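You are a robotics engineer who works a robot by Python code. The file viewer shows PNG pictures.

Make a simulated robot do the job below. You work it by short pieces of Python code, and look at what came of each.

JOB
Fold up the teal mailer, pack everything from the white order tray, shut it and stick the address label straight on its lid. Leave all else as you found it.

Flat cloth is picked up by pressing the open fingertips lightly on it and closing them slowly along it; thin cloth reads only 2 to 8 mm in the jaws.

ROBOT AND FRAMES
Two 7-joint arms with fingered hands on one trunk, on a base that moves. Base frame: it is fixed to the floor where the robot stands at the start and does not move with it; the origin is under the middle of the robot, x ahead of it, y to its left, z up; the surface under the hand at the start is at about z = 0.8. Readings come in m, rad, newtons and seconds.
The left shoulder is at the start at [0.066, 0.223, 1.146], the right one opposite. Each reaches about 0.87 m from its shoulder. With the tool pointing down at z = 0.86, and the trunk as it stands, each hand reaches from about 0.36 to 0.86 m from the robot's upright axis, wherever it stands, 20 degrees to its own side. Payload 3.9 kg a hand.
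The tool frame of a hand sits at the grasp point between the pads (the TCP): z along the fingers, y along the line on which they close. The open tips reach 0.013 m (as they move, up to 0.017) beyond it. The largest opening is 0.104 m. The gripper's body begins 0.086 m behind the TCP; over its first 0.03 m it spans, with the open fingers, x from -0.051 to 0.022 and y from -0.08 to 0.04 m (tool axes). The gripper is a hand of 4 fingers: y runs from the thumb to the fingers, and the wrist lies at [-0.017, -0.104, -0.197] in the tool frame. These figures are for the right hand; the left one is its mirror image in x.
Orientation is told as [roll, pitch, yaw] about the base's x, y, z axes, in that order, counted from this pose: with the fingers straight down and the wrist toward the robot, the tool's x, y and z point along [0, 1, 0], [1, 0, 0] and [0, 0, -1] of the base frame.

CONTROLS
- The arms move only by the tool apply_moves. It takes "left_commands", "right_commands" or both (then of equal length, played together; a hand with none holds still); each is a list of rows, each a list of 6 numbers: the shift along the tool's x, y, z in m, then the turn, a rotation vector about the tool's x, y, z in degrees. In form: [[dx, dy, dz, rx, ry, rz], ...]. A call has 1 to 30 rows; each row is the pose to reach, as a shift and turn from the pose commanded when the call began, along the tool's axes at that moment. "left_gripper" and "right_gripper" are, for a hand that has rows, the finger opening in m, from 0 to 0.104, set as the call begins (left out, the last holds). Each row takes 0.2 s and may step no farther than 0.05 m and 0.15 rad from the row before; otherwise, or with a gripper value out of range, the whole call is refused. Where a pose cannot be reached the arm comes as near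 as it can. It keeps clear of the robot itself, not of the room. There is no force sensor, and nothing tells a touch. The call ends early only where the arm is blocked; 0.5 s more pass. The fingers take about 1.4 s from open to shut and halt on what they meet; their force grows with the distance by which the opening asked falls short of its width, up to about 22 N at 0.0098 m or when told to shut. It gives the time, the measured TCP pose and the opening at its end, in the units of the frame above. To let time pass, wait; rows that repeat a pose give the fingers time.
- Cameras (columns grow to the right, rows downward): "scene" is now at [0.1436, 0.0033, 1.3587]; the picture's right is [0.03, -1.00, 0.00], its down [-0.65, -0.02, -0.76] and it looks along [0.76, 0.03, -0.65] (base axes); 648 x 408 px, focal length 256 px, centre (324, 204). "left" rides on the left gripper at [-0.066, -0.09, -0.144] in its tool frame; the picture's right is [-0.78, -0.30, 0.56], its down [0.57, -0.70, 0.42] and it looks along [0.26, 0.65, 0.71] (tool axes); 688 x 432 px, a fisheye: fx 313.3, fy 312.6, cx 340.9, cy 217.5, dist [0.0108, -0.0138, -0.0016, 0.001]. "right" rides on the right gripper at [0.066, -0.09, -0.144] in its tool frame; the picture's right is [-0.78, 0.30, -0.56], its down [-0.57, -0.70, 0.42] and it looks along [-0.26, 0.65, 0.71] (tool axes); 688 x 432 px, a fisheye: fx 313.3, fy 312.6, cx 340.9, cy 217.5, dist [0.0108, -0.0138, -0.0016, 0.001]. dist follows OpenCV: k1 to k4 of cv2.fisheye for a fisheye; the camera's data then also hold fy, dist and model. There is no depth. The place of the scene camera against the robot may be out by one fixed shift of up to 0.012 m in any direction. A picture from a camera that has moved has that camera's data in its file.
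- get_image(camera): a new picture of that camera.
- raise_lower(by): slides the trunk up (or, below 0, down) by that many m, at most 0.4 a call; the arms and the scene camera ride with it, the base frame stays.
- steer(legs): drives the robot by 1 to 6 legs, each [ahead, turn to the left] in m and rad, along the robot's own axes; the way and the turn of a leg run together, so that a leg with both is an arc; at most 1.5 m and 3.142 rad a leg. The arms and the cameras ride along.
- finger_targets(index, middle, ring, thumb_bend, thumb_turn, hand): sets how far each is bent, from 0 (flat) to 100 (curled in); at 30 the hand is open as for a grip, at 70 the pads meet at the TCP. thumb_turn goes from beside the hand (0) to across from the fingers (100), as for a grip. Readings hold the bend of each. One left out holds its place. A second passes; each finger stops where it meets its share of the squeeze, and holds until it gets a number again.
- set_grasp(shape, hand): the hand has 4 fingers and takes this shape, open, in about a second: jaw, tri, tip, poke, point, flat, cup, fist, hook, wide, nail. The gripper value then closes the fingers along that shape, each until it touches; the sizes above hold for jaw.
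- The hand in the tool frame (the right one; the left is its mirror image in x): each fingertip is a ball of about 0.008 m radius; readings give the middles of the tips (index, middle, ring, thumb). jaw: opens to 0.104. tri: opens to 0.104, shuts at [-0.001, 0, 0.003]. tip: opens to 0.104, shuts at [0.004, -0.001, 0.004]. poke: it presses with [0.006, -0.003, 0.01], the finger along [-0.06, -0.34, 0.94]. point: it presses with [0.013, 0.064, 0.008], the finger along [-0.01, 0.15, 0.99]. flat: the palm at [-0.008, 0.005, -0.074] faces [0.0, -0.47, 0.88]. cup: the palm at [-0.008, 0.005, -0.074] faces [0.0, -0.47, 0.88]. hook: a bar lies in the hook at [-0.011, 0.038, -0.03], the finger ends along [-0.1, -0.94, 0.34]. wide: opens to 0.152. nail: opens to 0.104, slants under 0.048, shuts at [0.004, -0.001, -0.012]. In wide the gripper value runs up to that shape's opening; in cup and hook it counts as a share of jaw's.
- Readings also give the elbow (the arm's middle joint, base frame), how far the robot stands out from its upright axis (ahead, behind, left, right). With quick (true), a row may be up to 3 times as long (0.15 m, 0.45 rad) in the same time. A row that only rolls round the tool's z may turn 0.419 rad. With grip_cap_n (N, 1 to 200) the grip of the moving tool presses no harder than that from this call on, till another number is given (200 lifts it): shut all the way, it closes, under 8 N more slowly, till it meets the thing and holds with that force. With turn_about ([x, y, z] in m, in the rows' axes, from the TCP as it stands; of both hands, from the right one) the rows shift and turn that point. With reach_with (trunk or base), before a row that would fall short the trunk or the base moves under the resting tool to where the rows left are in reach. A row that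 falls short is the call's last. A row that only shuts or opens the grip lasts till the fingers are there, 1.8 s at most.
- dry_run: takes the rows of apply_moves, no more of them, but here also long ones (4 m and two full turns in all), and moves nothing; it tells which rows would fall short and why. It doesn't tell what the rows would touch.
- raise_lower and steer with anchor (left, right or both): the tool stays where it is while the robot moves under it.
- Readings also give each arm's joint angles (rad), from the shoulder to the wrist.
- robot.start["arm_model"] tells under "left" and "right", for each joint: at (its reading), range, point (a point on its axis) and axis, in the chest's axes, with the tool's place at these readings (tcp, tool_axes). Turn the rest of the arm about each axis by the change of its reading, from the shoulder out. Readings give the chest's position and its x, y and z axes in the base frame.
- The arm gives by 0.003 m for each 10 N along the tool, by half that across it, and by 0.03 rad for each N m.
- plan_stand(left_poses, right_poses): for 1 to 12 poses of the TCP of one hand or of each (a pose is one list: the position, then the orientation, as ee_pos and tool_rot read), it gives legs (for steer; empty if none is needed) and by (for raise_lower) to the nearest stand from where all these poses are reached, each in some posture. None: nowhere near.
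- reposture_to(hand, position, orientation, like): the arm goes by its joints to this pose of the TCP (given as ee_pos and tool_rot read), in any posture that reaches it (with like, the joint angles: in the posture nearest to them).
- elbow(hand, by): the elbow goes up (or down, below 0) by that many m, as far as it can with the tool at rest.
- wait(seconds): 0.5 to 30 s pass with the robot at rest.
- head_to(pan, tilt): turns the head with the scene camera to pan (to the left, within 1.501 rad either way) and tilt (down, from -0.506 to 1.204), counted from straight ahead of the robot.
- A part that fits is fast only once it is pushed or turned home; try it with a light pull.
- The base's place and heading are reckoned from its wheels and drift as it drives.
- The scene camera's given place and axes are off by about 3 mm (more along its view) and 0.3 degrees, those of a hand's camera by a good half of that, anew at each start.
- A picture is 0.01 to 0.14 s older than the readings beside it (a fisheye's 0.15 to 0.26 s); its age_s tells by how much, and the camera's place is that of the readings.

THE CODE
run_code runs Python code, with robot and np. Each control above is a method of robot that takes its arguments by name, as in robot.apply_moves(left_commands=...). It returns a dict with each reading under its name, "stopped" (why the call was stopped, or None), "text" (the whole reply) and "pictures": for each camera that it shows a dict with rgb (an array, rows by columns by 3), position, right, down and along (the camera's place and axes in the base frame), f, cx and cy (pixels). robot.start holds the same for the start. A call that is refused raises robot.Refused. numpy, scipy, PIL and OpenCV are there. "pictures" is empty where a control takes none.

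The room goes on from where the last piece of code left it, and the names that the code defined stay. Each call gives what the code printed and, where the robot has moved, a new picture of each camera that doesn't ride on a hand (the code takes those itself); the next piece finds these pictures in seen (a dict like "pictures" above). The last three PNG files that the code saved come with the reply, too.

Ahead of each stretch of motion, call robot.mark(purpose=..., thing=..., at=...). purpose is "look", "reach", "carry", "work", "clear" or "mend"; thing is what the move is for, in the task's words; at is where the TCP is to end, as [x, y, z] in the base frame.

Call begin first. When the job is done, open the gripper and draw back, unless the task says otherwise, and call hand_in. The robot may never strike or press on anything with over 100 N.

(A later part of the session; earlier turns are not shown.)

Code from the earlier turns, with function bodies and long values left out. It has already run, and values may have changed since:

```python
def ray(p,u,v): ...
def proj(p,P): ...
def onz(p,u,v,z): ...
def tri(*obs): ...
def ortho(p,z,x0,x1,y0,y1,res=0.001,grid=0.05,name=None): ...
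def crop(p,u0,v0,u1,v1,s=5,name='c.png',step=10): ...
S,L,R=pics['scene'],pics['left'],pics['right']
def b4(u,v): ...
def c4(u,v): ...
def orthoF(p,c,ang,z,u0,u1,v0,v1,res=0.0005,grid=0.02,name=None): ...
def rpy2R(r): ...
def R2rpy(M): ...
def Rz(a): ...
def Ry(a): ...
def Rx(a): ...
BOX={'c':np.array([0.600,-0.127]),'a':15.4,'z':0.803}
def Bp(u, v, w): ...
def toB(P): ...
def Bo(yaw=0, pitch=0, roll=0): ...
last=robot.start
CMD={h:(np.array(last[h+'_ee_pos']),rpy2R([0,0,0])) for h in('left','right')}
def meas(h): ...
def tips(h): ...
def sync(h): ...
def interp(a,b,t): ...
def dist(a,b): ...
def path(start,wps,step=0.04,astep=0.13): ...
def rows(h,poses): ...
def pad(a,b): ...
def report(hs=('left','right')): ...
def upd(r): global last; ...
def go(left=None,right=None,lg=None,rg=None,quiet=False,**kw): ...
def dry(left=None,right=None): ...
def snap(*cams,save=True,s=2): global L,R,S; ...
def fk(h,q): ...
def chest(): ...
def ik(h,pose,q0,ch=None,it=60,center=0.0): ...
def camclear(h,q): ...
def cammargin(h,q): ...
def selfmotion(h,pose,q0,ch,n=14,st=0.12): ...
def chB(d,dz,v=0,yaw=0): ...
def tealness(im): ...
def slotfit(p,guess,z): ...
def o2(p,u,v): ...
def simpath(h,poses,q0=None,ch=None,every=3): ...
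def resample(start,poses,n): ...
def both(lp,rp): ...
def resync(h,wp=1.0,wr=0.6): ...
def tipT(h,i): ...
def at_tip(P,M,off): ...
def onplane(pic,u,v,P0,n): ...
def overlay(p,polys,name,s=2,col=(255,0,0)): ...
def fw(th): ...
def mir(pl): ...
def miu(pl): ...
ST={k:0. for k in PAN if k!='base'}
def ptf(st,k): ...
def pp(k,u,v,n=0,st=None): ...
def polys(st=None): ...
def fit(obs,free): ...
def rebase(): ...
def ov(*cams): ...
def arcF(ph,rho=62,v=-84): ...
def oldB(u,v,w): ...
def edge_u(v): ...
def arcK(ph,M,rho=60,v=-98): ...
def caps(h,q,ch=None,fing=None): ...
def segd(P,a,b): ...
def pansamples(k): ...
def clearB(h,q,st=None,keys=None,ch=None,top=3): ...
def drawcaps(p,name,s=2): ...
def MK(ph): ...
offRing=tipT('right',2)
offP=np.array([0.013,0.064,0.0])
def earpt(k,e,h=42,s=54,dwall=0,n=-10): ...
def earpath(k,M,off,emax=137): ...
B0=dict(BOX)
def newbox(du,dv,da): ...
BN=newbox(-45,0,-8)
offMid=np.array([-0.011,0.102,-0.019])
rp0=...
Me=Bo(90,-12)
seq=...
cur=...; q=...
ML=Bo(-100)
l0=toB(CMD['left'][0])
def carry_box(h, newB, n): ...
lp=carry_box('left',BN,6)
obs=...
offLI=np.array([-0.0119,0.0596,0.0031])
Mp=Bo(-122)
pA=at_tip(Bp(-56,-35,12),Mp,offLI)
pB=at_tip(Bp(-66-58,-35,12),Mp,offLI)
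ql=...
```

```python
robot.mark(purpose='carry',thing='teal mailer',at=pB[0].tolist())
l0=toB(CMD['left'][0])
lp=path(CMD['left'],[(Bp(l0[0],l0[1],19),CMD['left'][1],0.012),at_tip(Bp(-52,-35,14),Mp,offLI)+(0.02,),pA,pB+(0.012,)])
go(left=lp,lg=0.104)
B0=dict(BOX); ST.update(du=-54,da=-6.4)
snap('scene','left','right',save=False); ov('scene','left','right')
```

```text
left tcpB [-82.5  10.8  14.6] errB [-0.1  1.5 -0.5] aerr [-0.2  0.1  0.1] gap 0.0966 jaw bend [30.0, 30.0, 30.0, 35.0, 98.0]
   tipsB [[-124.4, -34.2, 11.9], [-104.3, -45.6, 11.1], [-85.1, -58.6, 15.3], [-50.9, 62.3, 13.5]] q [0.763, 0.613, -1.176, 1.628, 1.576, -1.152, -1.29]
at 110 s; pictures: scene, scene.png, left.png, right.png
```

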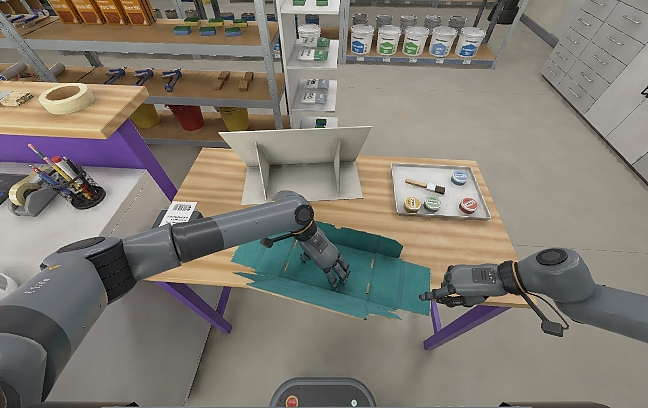

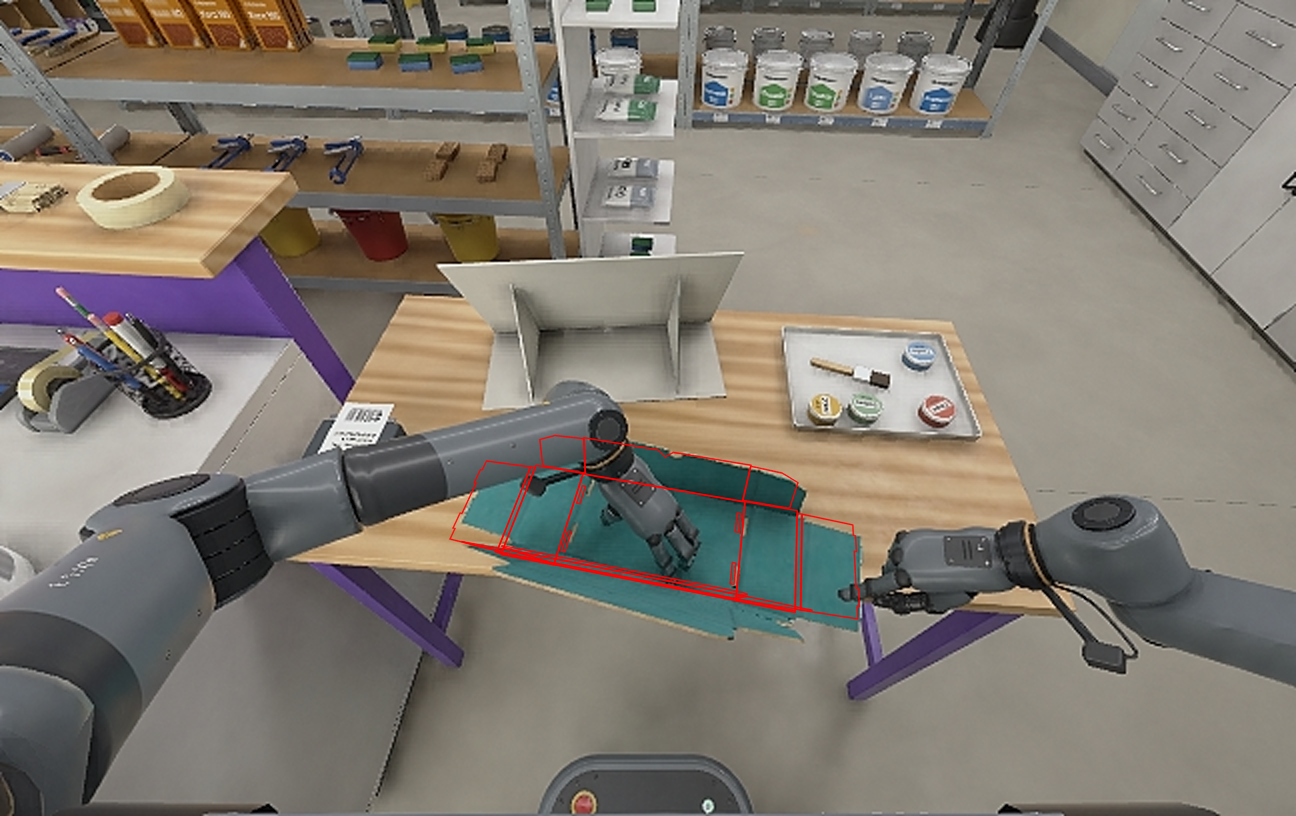

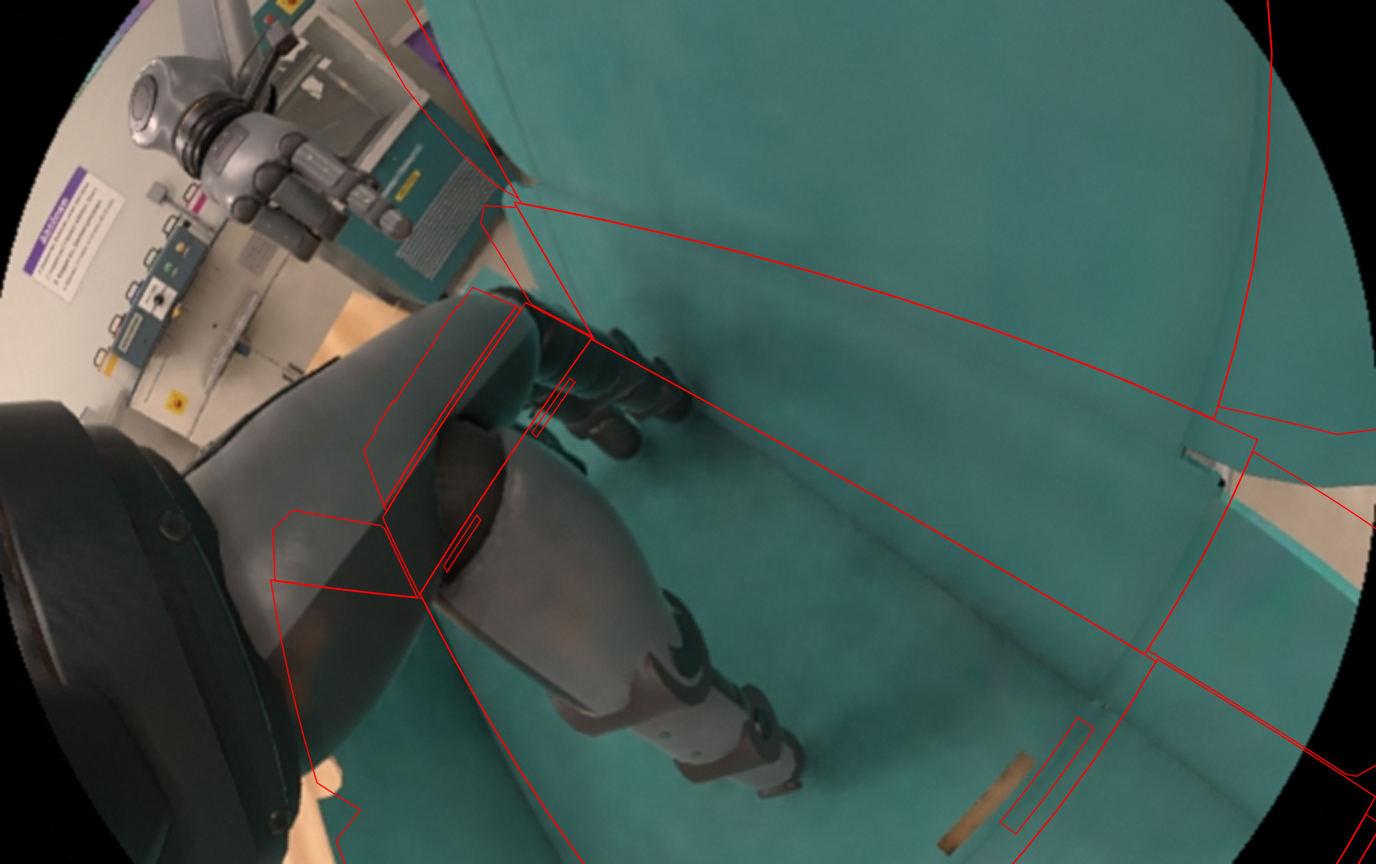

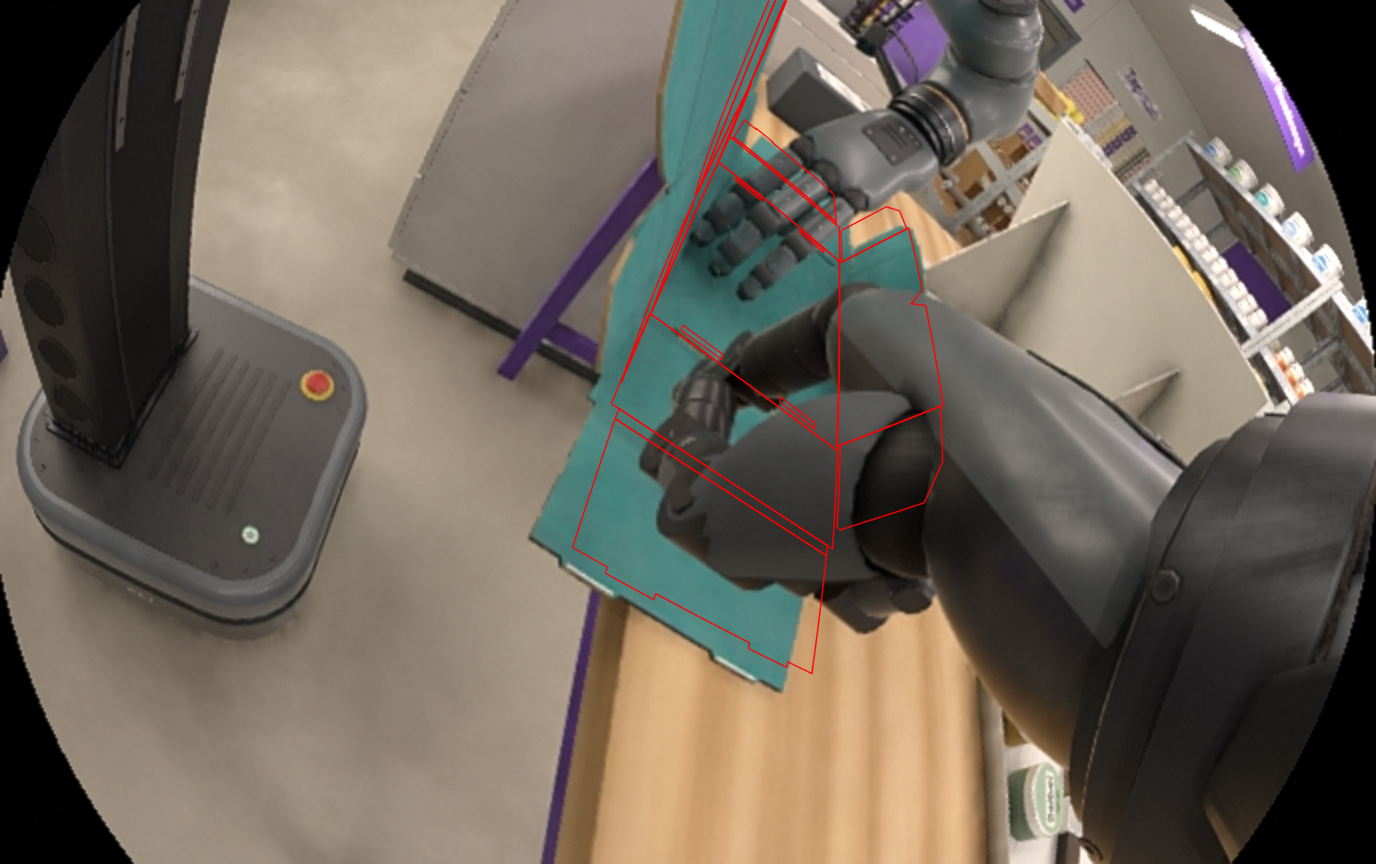

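```python
obs=[(L,(986,803),'base',(-38,117.5)),(L,(1104,705),'base',(-74,122)),(L,(1226,490),'K',(-148.5,121)),(L,(484,268),'CR',(-66.5,-280)),(R,(530,534),'CR',(-66.5,-280)),(R,(783,688),'CR',(66.5,-280)),(R,(592,400),'AR',(-74,-201)),(S,(858,631),'CR',(-66.5,-280)),(S,(861,537),'CR',(66.5,-280)),(S,(462,522),'CL',(-66.5,280)),(S,(803,640),'DR',(-261,-179)),(S,(468,545),'DL',(-261,179))]
fit(obs,['du','dv','da','K','lid']); rebase(); ov('scene','right')
print([round(edge_u(v)) for v in(280,120,0,-120,-200,-280,-400)],'robot',toB(last['chest position']).round(0)); report()
```

```text
{'du': -49.8, 'dv': -10.0, 'da': -10.8, 'K': 66.4, 'lid': -0.9} res [3.5 2.  0.2 0.8 2.  0.2 2.1 1.4 1.  0.5 1.9 3. ]
{'c': array([ 0.55742275, -0.16264946]), 'a': -0.47694339148223897, 'z': 0.8035}
[-131, -99, -76, -52, -36, -20, 4] robot [-441. -107.  486.]
left tcpB [-35.9  14.3  14.6] errB [-0.4  1.5 -0.5] aerr [-0.2  0.1  0.1] gap 0.0966 jaw bend [30.0, 30.0, 30.0, 35.0, 98.0]
   tipsB [[-68.7, -37.8, 11.9], [-46.8, -45.2, 11.1], [-25.5, -54.4, 15.3], [-14.6, 70.9, 13.5]] q [0.763, 0.613, -1.176, 1.628, 1.576, -1.152, -1.29]
right tcpB [ -39.7 -303.6   67.9] errB [ 4.2  1.9 -2.1] aerr [-0.2 -0.  -0. ] gap 0.0 point bend [29.0, 100.0, 100.0, 100.0, 87.0]
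   tipsB [[-52.3, -244.3, 69.8], [-28.8, -315.5, 122.9], [-10.1, -317.6, 127.9], [-58.8, -276.1, 96.5]] q [-0.096, 1.653, -0.824, 1.913, -0.578, 0.569, 1.157]
at 110 s; pictures: scene.png, right.png
```

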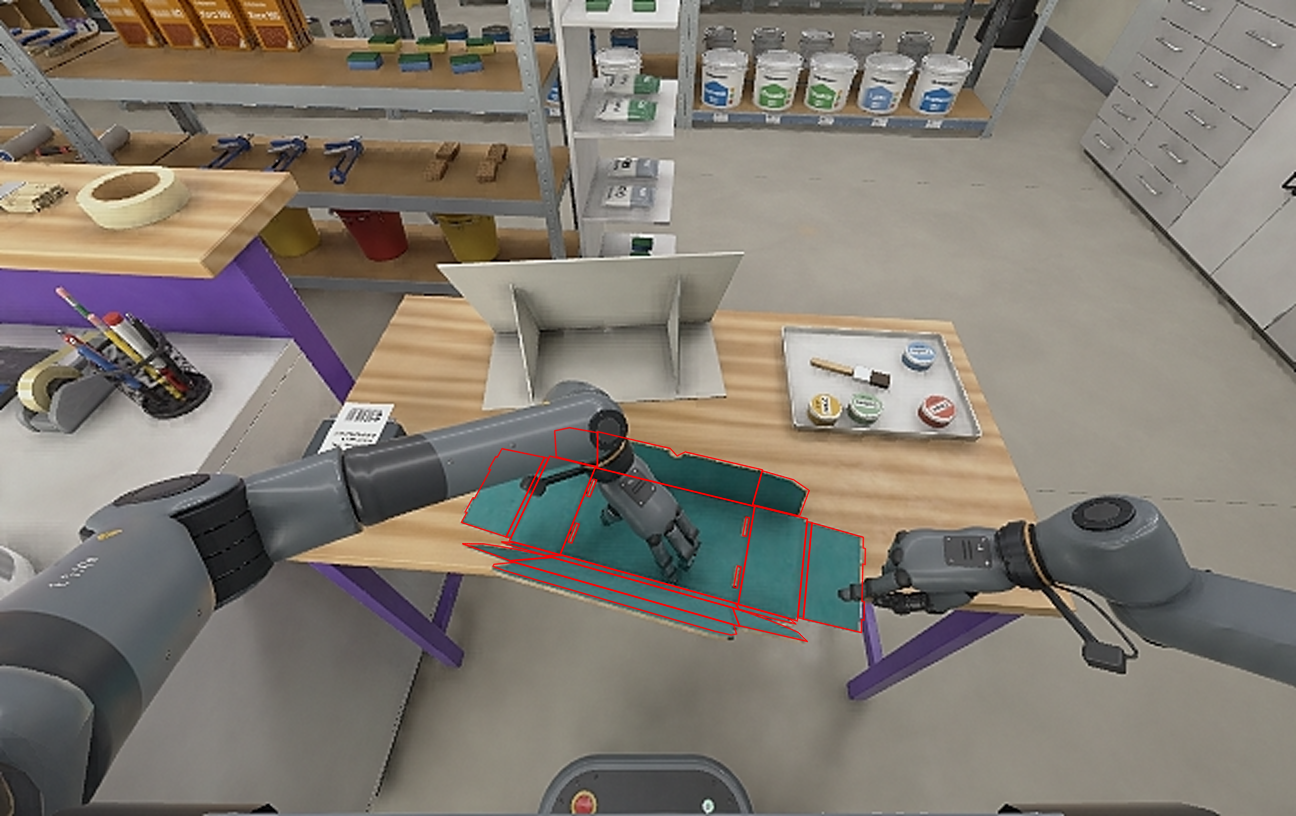

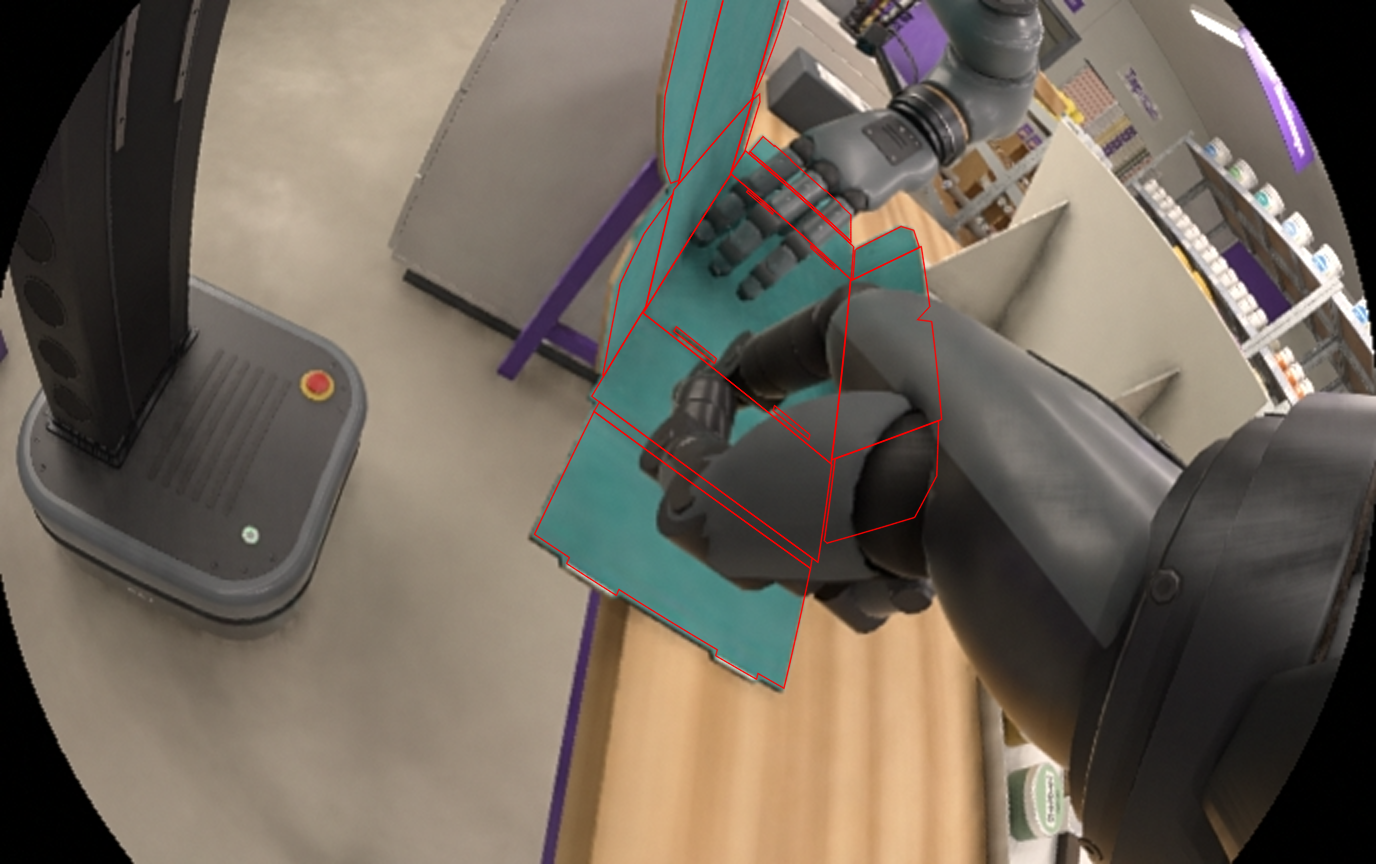

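```python
resync('right',0.9,0.5); offP=tipT('right',0); ST.update(K=72,lid=0)
ML=Bo(-100); Me=Bo(90,-12)
lp=path(CMD['left'],[(Bp(8,52,16),ML,0.025),(Bp(8,52,5.5),ML,0.004)])
rp=path(CMD['right'],[at_tip(Bp(-120,-225,50),Me,offP),at_tip(Bp(-118,-177,36),Me,offP)+(0.025,)])
robot.mark(purpose='reach',thing='back right ear of the teal mailer',at=rp[-1][0].tolist())
simpath('right',rp,every=9)
go(left=lp,right=rp)
snap('scene','left','right',save=False); ov('scene','left','right')
```

```text
r 0 [-0.24  1.62 -0.78  1.97 -0.48  0.51  0.99] err 0.0000 elbowB [-241. -584.  479.] lim 0.55 cam 25
r 4 [-0.16  1.47 -0.92  1.98 -0.57  0.39  1.  ] err 0.0000 elbowB [-244. -580.  431.] lim 0.53 cam 26
left tcpB [ 8.3 50.4  9.7] errB [ 0.3 -1.6  4.2] aerr [-1.1 -0.1 -0.1] gap 0.0925 jaw bend [32.0, 31.0, 30.0, 37.0, 98.0]
   tipsB [[-13.8, -4.7, 7.6], [9.0, -9.3, 6.5], [31.6, -14.9, 11.5], [18.4, 109.8, 8.0]] q [0.757, 0.609, -1.103, 1.478, 1.614, -1.107, -1.293]
right tcpB [-109.2 -237.2   25.9] errB [-3.  -1.4 -0.8] aerr [-0.2 -0.2 -0.1] gap 0.0 point bend [29.0, 100.0, 100.0, 100.0, 87.0]
   tipsB [[-120.9, -178.4, 35.0], [-98.6, -255.8, 79.0], [-80.0, -258.8, 83.8], [-127.9, -213.0, 57.6]] q [-0.199, 1.447, -0.885, 1.972, -0.6, 0.401, 1.019]
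at 113 s; pictures: scene, scene.png, left.png, right.png
```

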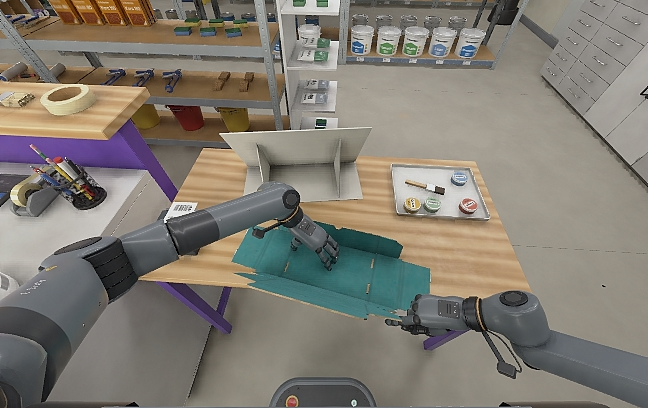

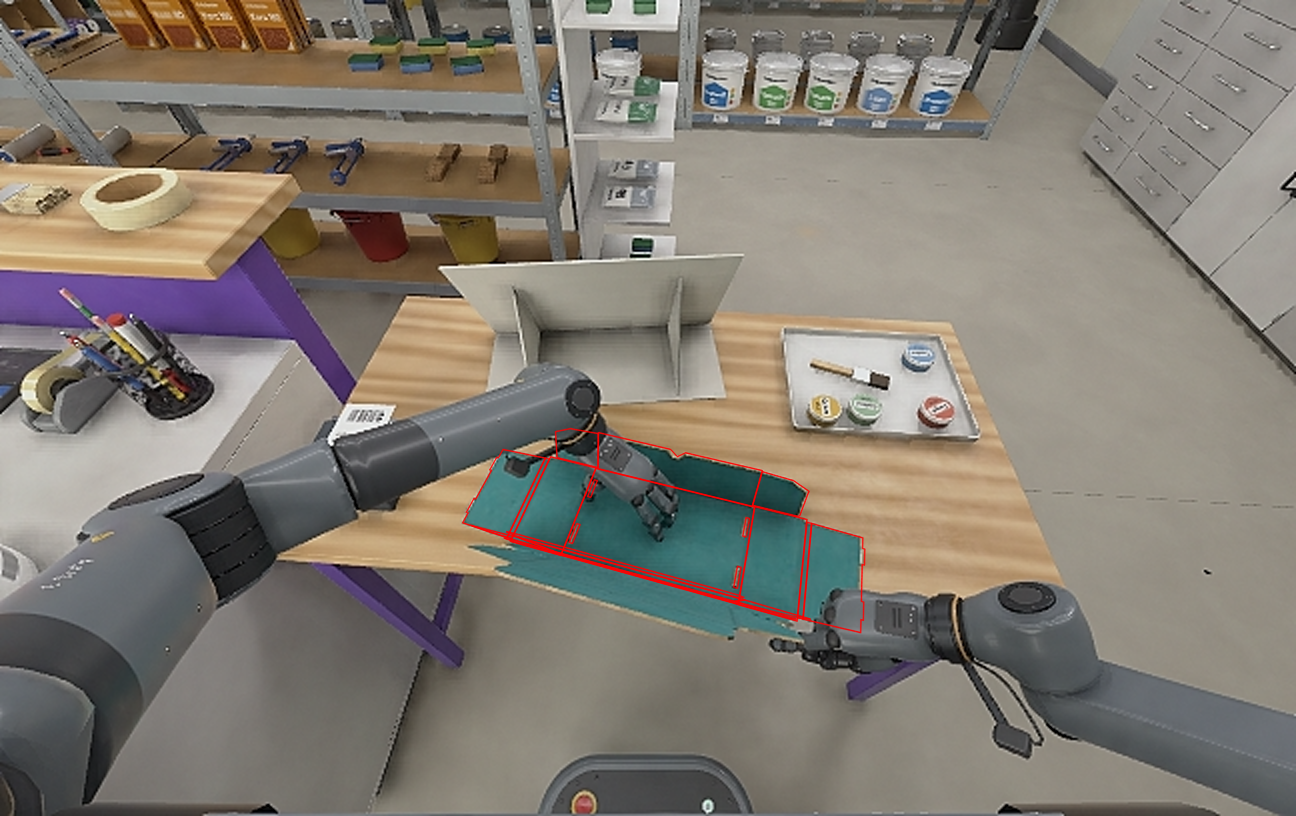

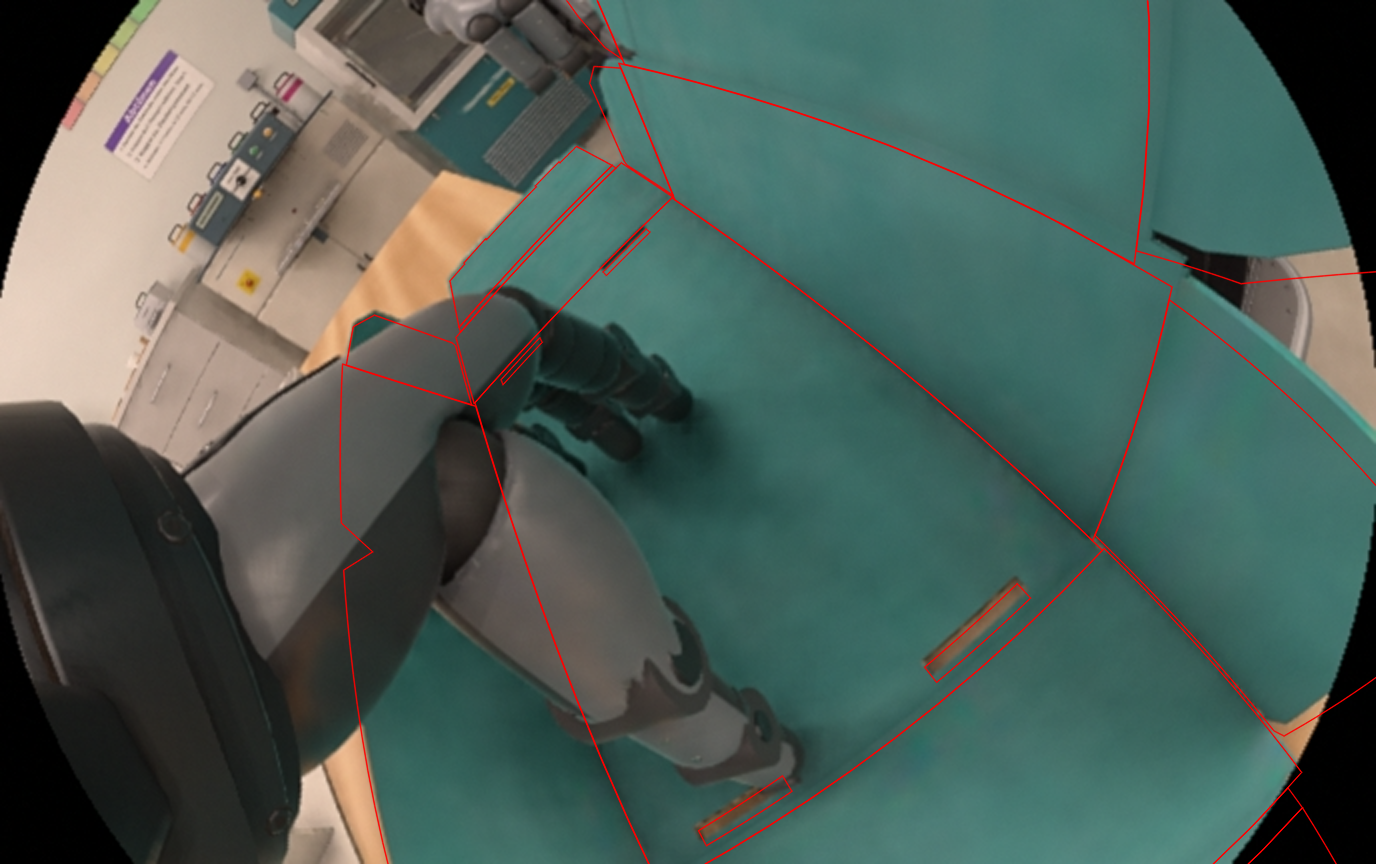

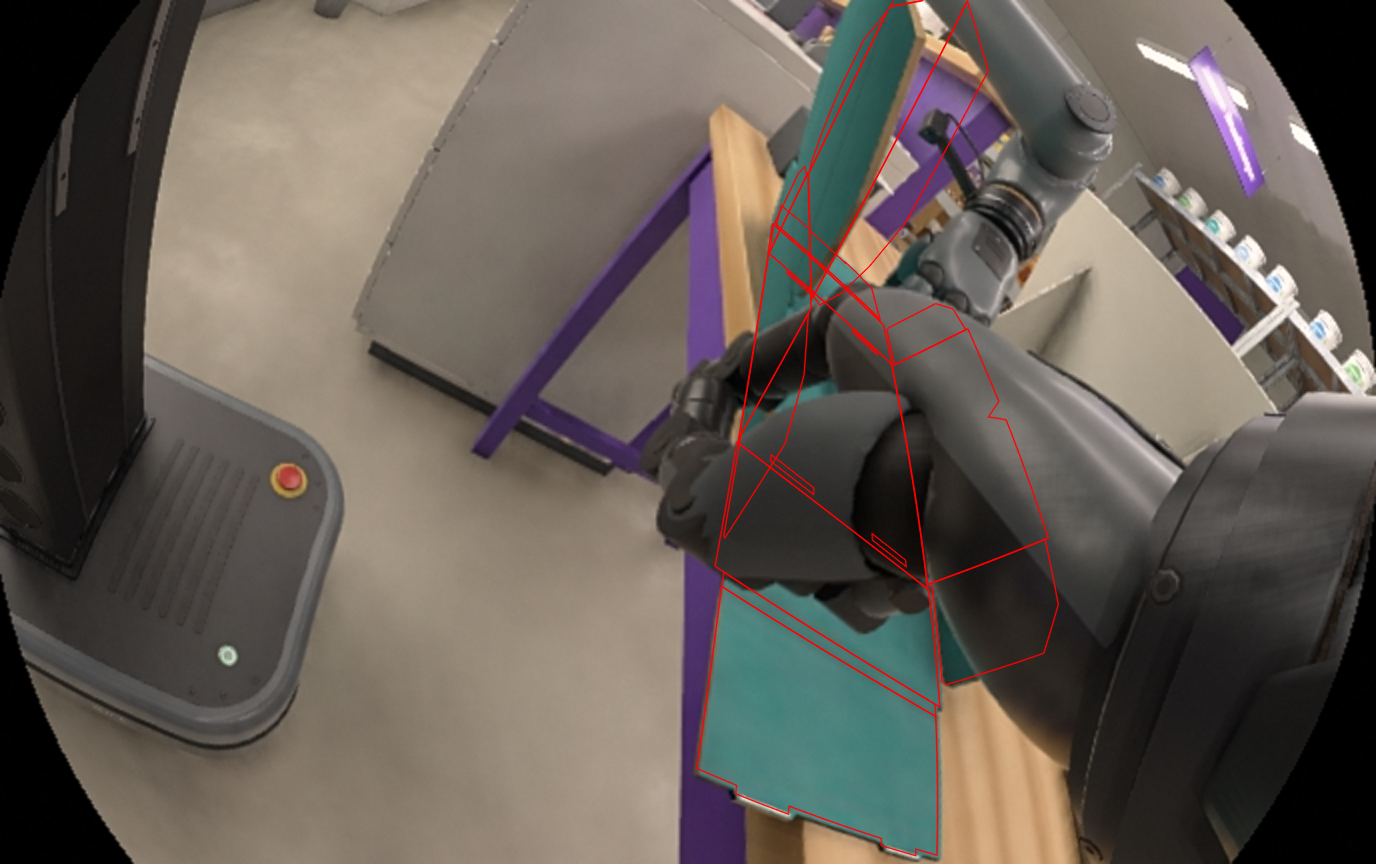

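```python
resync('right',0.7,0.3); ST['K']=66.5
def earpath(k,M,off,emax=137,h=25,s=53):
    es=[-8,10,30,50,70,90,105,118,128,emax]; dw=[0,3,5,5,3,1,-1,-2,-3,-4]
    return [at_tip(Bp(*earpt(k,e,h=h,s=s,dwall=d)),M,off) for e,d in zip(es,dw)]
e1=earpath('KR',Me,offP); print([toB(p+M@offP).round(0).tolist() for p,M in e1])
robot.mark(purpose='work',thing='back right ear of the teal mailer',at=e1[-1][0].tolist())
go(right=[at_tip(Bp(-110,-175,24),Me,offP)]+e1); report(['left'])
snap('scene','left','right',save=False); ST['KR']=137; ov('scene','left','right')
```

```text
[[-99.0, -172.0, 16.0], [-83.0, -175.0, 23.0], [-64.0, -172.0, 29.0], [-49.0, -163.0, 35.0], [-39.0, -149.0, 40.0], [-34.0, -131.0, 43.0], [-35.0, -117.0, 45.0], [-38.0, -105.0, 45.0], [-42.0, -96.0, 44.0], [-46.0, -89.0, 42.0]]
right tcpB [ -34.8 -148.3   34.4] errB [-0.2 -0.5  1.5] aerr [ 0.4 -0.1 -0.1] gap 0.0962 point bend [30.0, 100.0, 100.0, 100.0, 87.0]
   tipsB [[-47.7, -86.8, 47.3], [-24.2, -167.6, 87.3], [-5.5, -170.6, 92.0], [-53.5, -124.6, 66.4]] q [0.307, 1.271, -1.169, 1.817, -0.808, 0.389, 1.424]
left tcpB [ 8.5 50.6  9.4] errB [ 0.5 -1.4  3.9] aerr [-1.1 -0.2  0.1] gap 0.0931 jaw bend [32.0, 30.0, 30.0, 37.0, 98.0]
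   tipsB [[-13.4, -4.6, 7.3], [9.0, -11.3, 6.3], [32.0, -14.7, 11.2], [18.4, 110.1, 7.7]] q [0.756, 0.609, -1.103, 1.477, 1.616, -1.107, -1.295]
at 117 s; pictures: scene, scene.png, left.png, right.png
```

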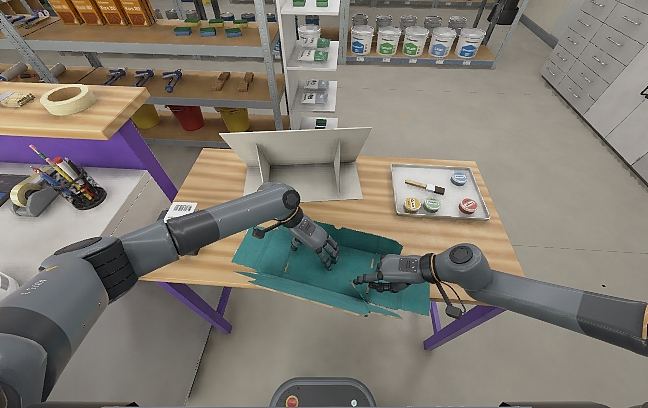

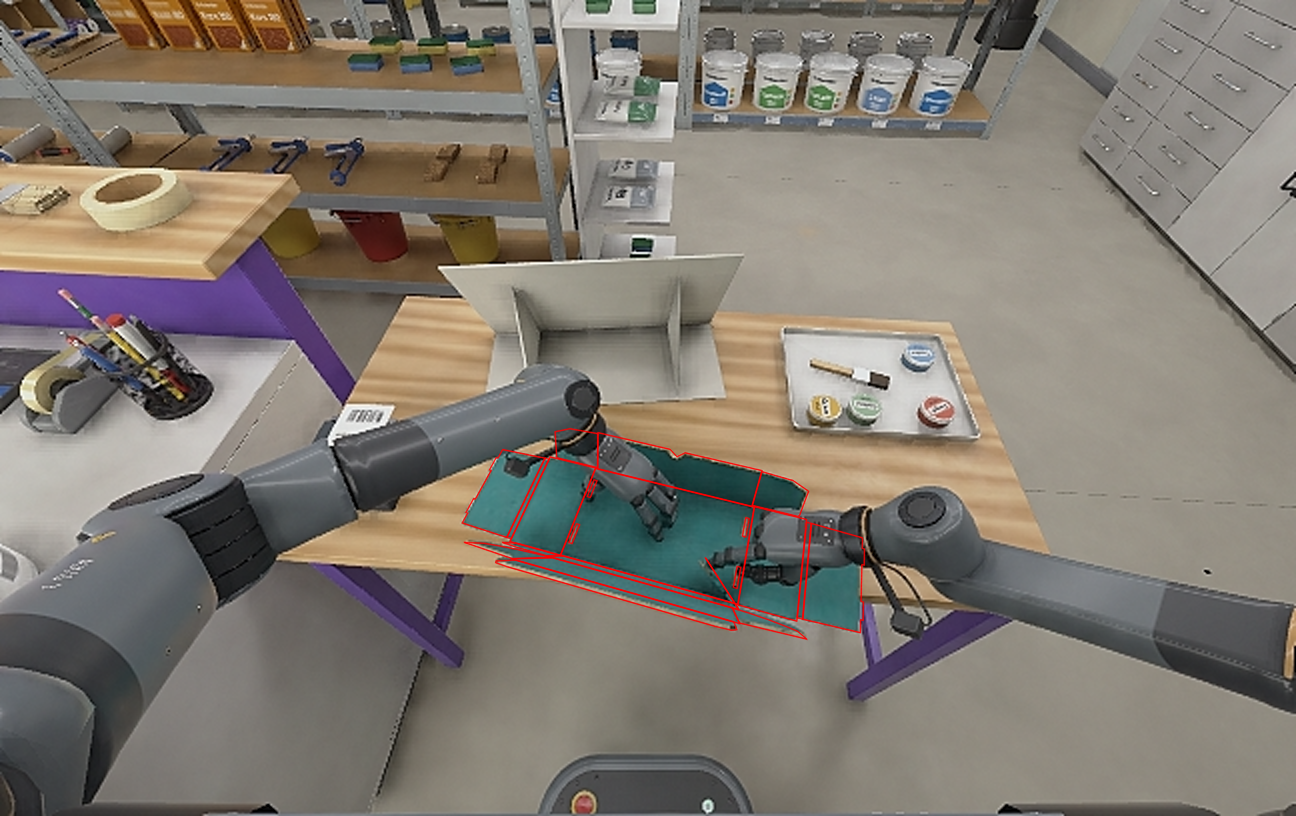

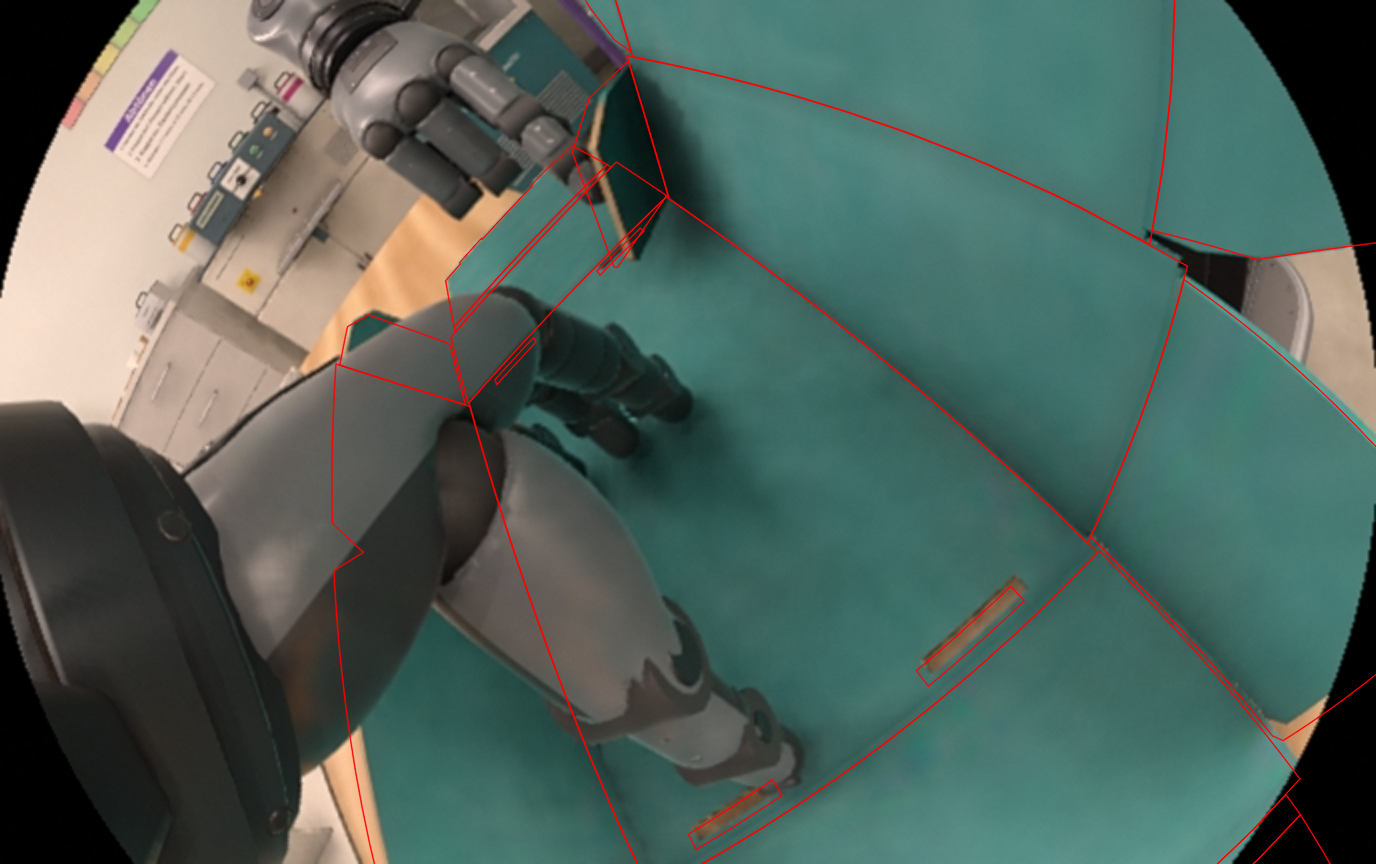

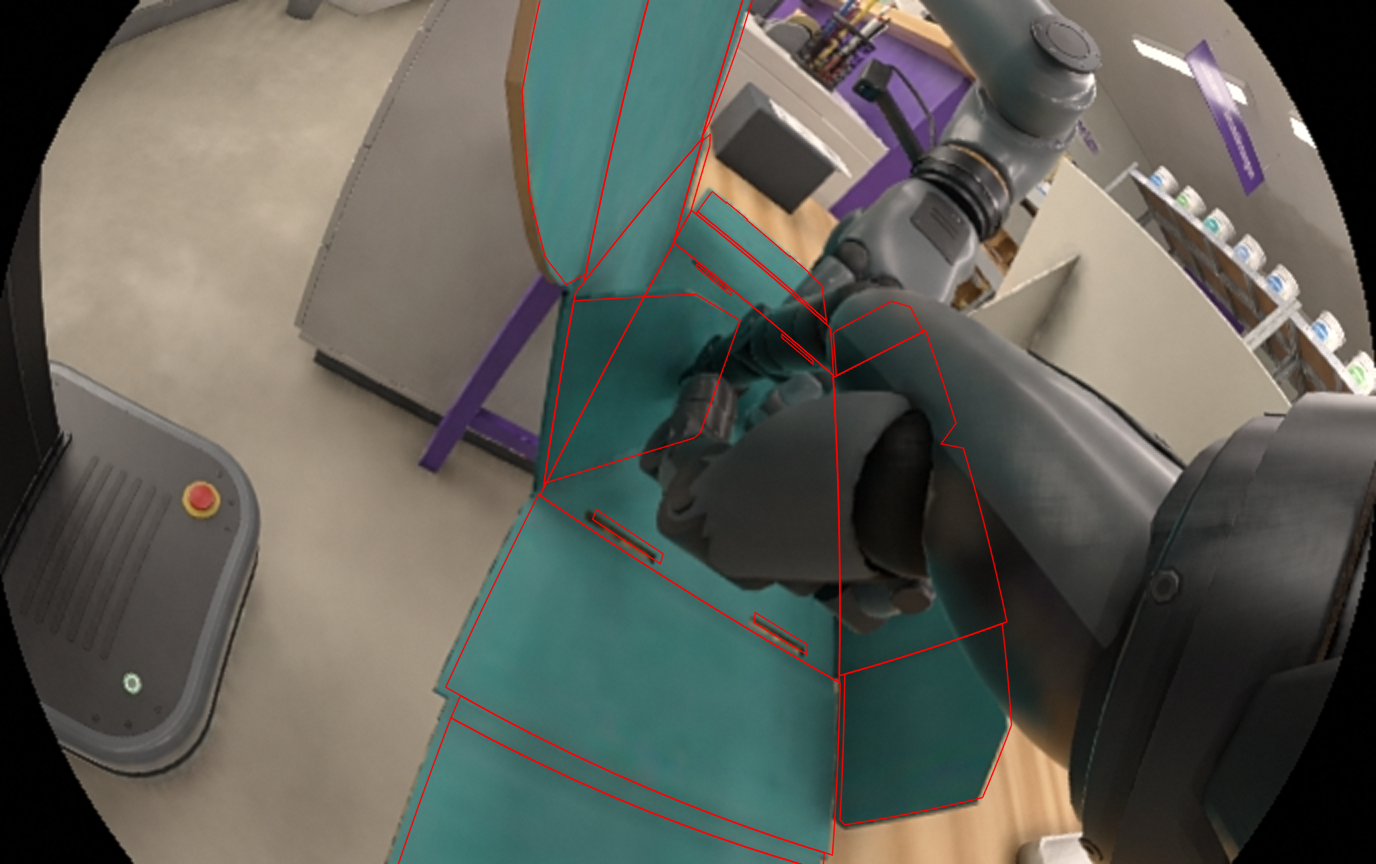

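```python
e2=earpath('FR',Me,offP); print([toB(p+M@offP).round(0).tolist() for p,M in e2])
T=lambda u,v,w,M=None,off=None: at_tip(Bp(u,v,w),Me if M is None else M,offP if off is None else off)
rp=path(CMD['right'],[T(-34,-108,44)+(0.025,),T(-25,-135,43)+(0.03,),T(-10,-175,38),T(50,-210,30),T(98,-210,22),T(104,-176,18)])
robot.mark(purpose='work',thing='front right ear of the teal mailer',at=e2[-1][0].tolist())
simpath('right',rp+e2,every=6)
go(right=rp+e2); report(['left'])
snap('scene','left','right',save=False); ST['FR']=140; ST['KR']=75; ov('scene','left','right')
```

```text
[[96.0, -172.0, 20.0], [79.0, -175.0, 24.0], [60.0, -172.0, 28.0], [44.0, -163.0, 30.0], [33.0, -149.0, 33.0], [27.0, -131.0, 36.0], [28.0, -117.0, 38.0], [31.0, -105.0, 38.0], [35.0, -96.0, 38.0], [40.0, -89.0, 37.0]]
r 0 [ 0.28  1.29 -1.13  1.78 -0.77  0.44  1.38] err 0.0000 elbowB [-175. -541.  395.] lim 0.73 cam 46
r 6 [ 0.34  1.2  -1.04  1.3  -0.59  0.83  1.15] err 0.0000 elbowB [-161. -525.  378.] lim 1.17 cam 15
r 12 [ 0.32  1.22 -1.06  1.47 -0.66  0.69  1.24] err 0.0000 elbowB [-164. -528.  380.] lim 1.04 cam 27
r 18 [ 0.46  1.13 -1.16  1.52 -0.76  0.57  1.42] err 0.0001 elbowB [-138. -505.  371.] lim 0.99 cam 41
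right tcpB [  50.5 -148.6   29.5] errB [-1.2 -0.8  1.5] aerr [0.1 0.1 0.1] gap 0.0 point bend [29.0, 100.0, 100.0, 100.0, 87.0]
   tipsB [[37.4, -87.0, 43.0], [61.3, -167.5, 82.5], [80.0, -170.5, 87.1], [31.9, -124.7, 61.5]] q [0.457, 1.143, -1.159, 1.529, -0.754, 0.574, 1.417]
left tcpB [ 8.4 49.9  9.6] errB [ 0.4 -2.1  4.1] aerr [-1.1 -0.2  0.1] gap 0.0931 jaw bend [32.0, 30.0, 30.0, 37.0, 98.0]
   tipsB [[-13.5, -5.3, 7.5], [8.7, -11.0, 6.9], [31.9, -15.4, 11.4], [18.3, 109.4, 7.9]] q [0.756, 0.609, -1.103, 1.478, 1.614, -1.105, -1.293]
at 122 s; pictures: scene, scene.png, left.png, right.png
```

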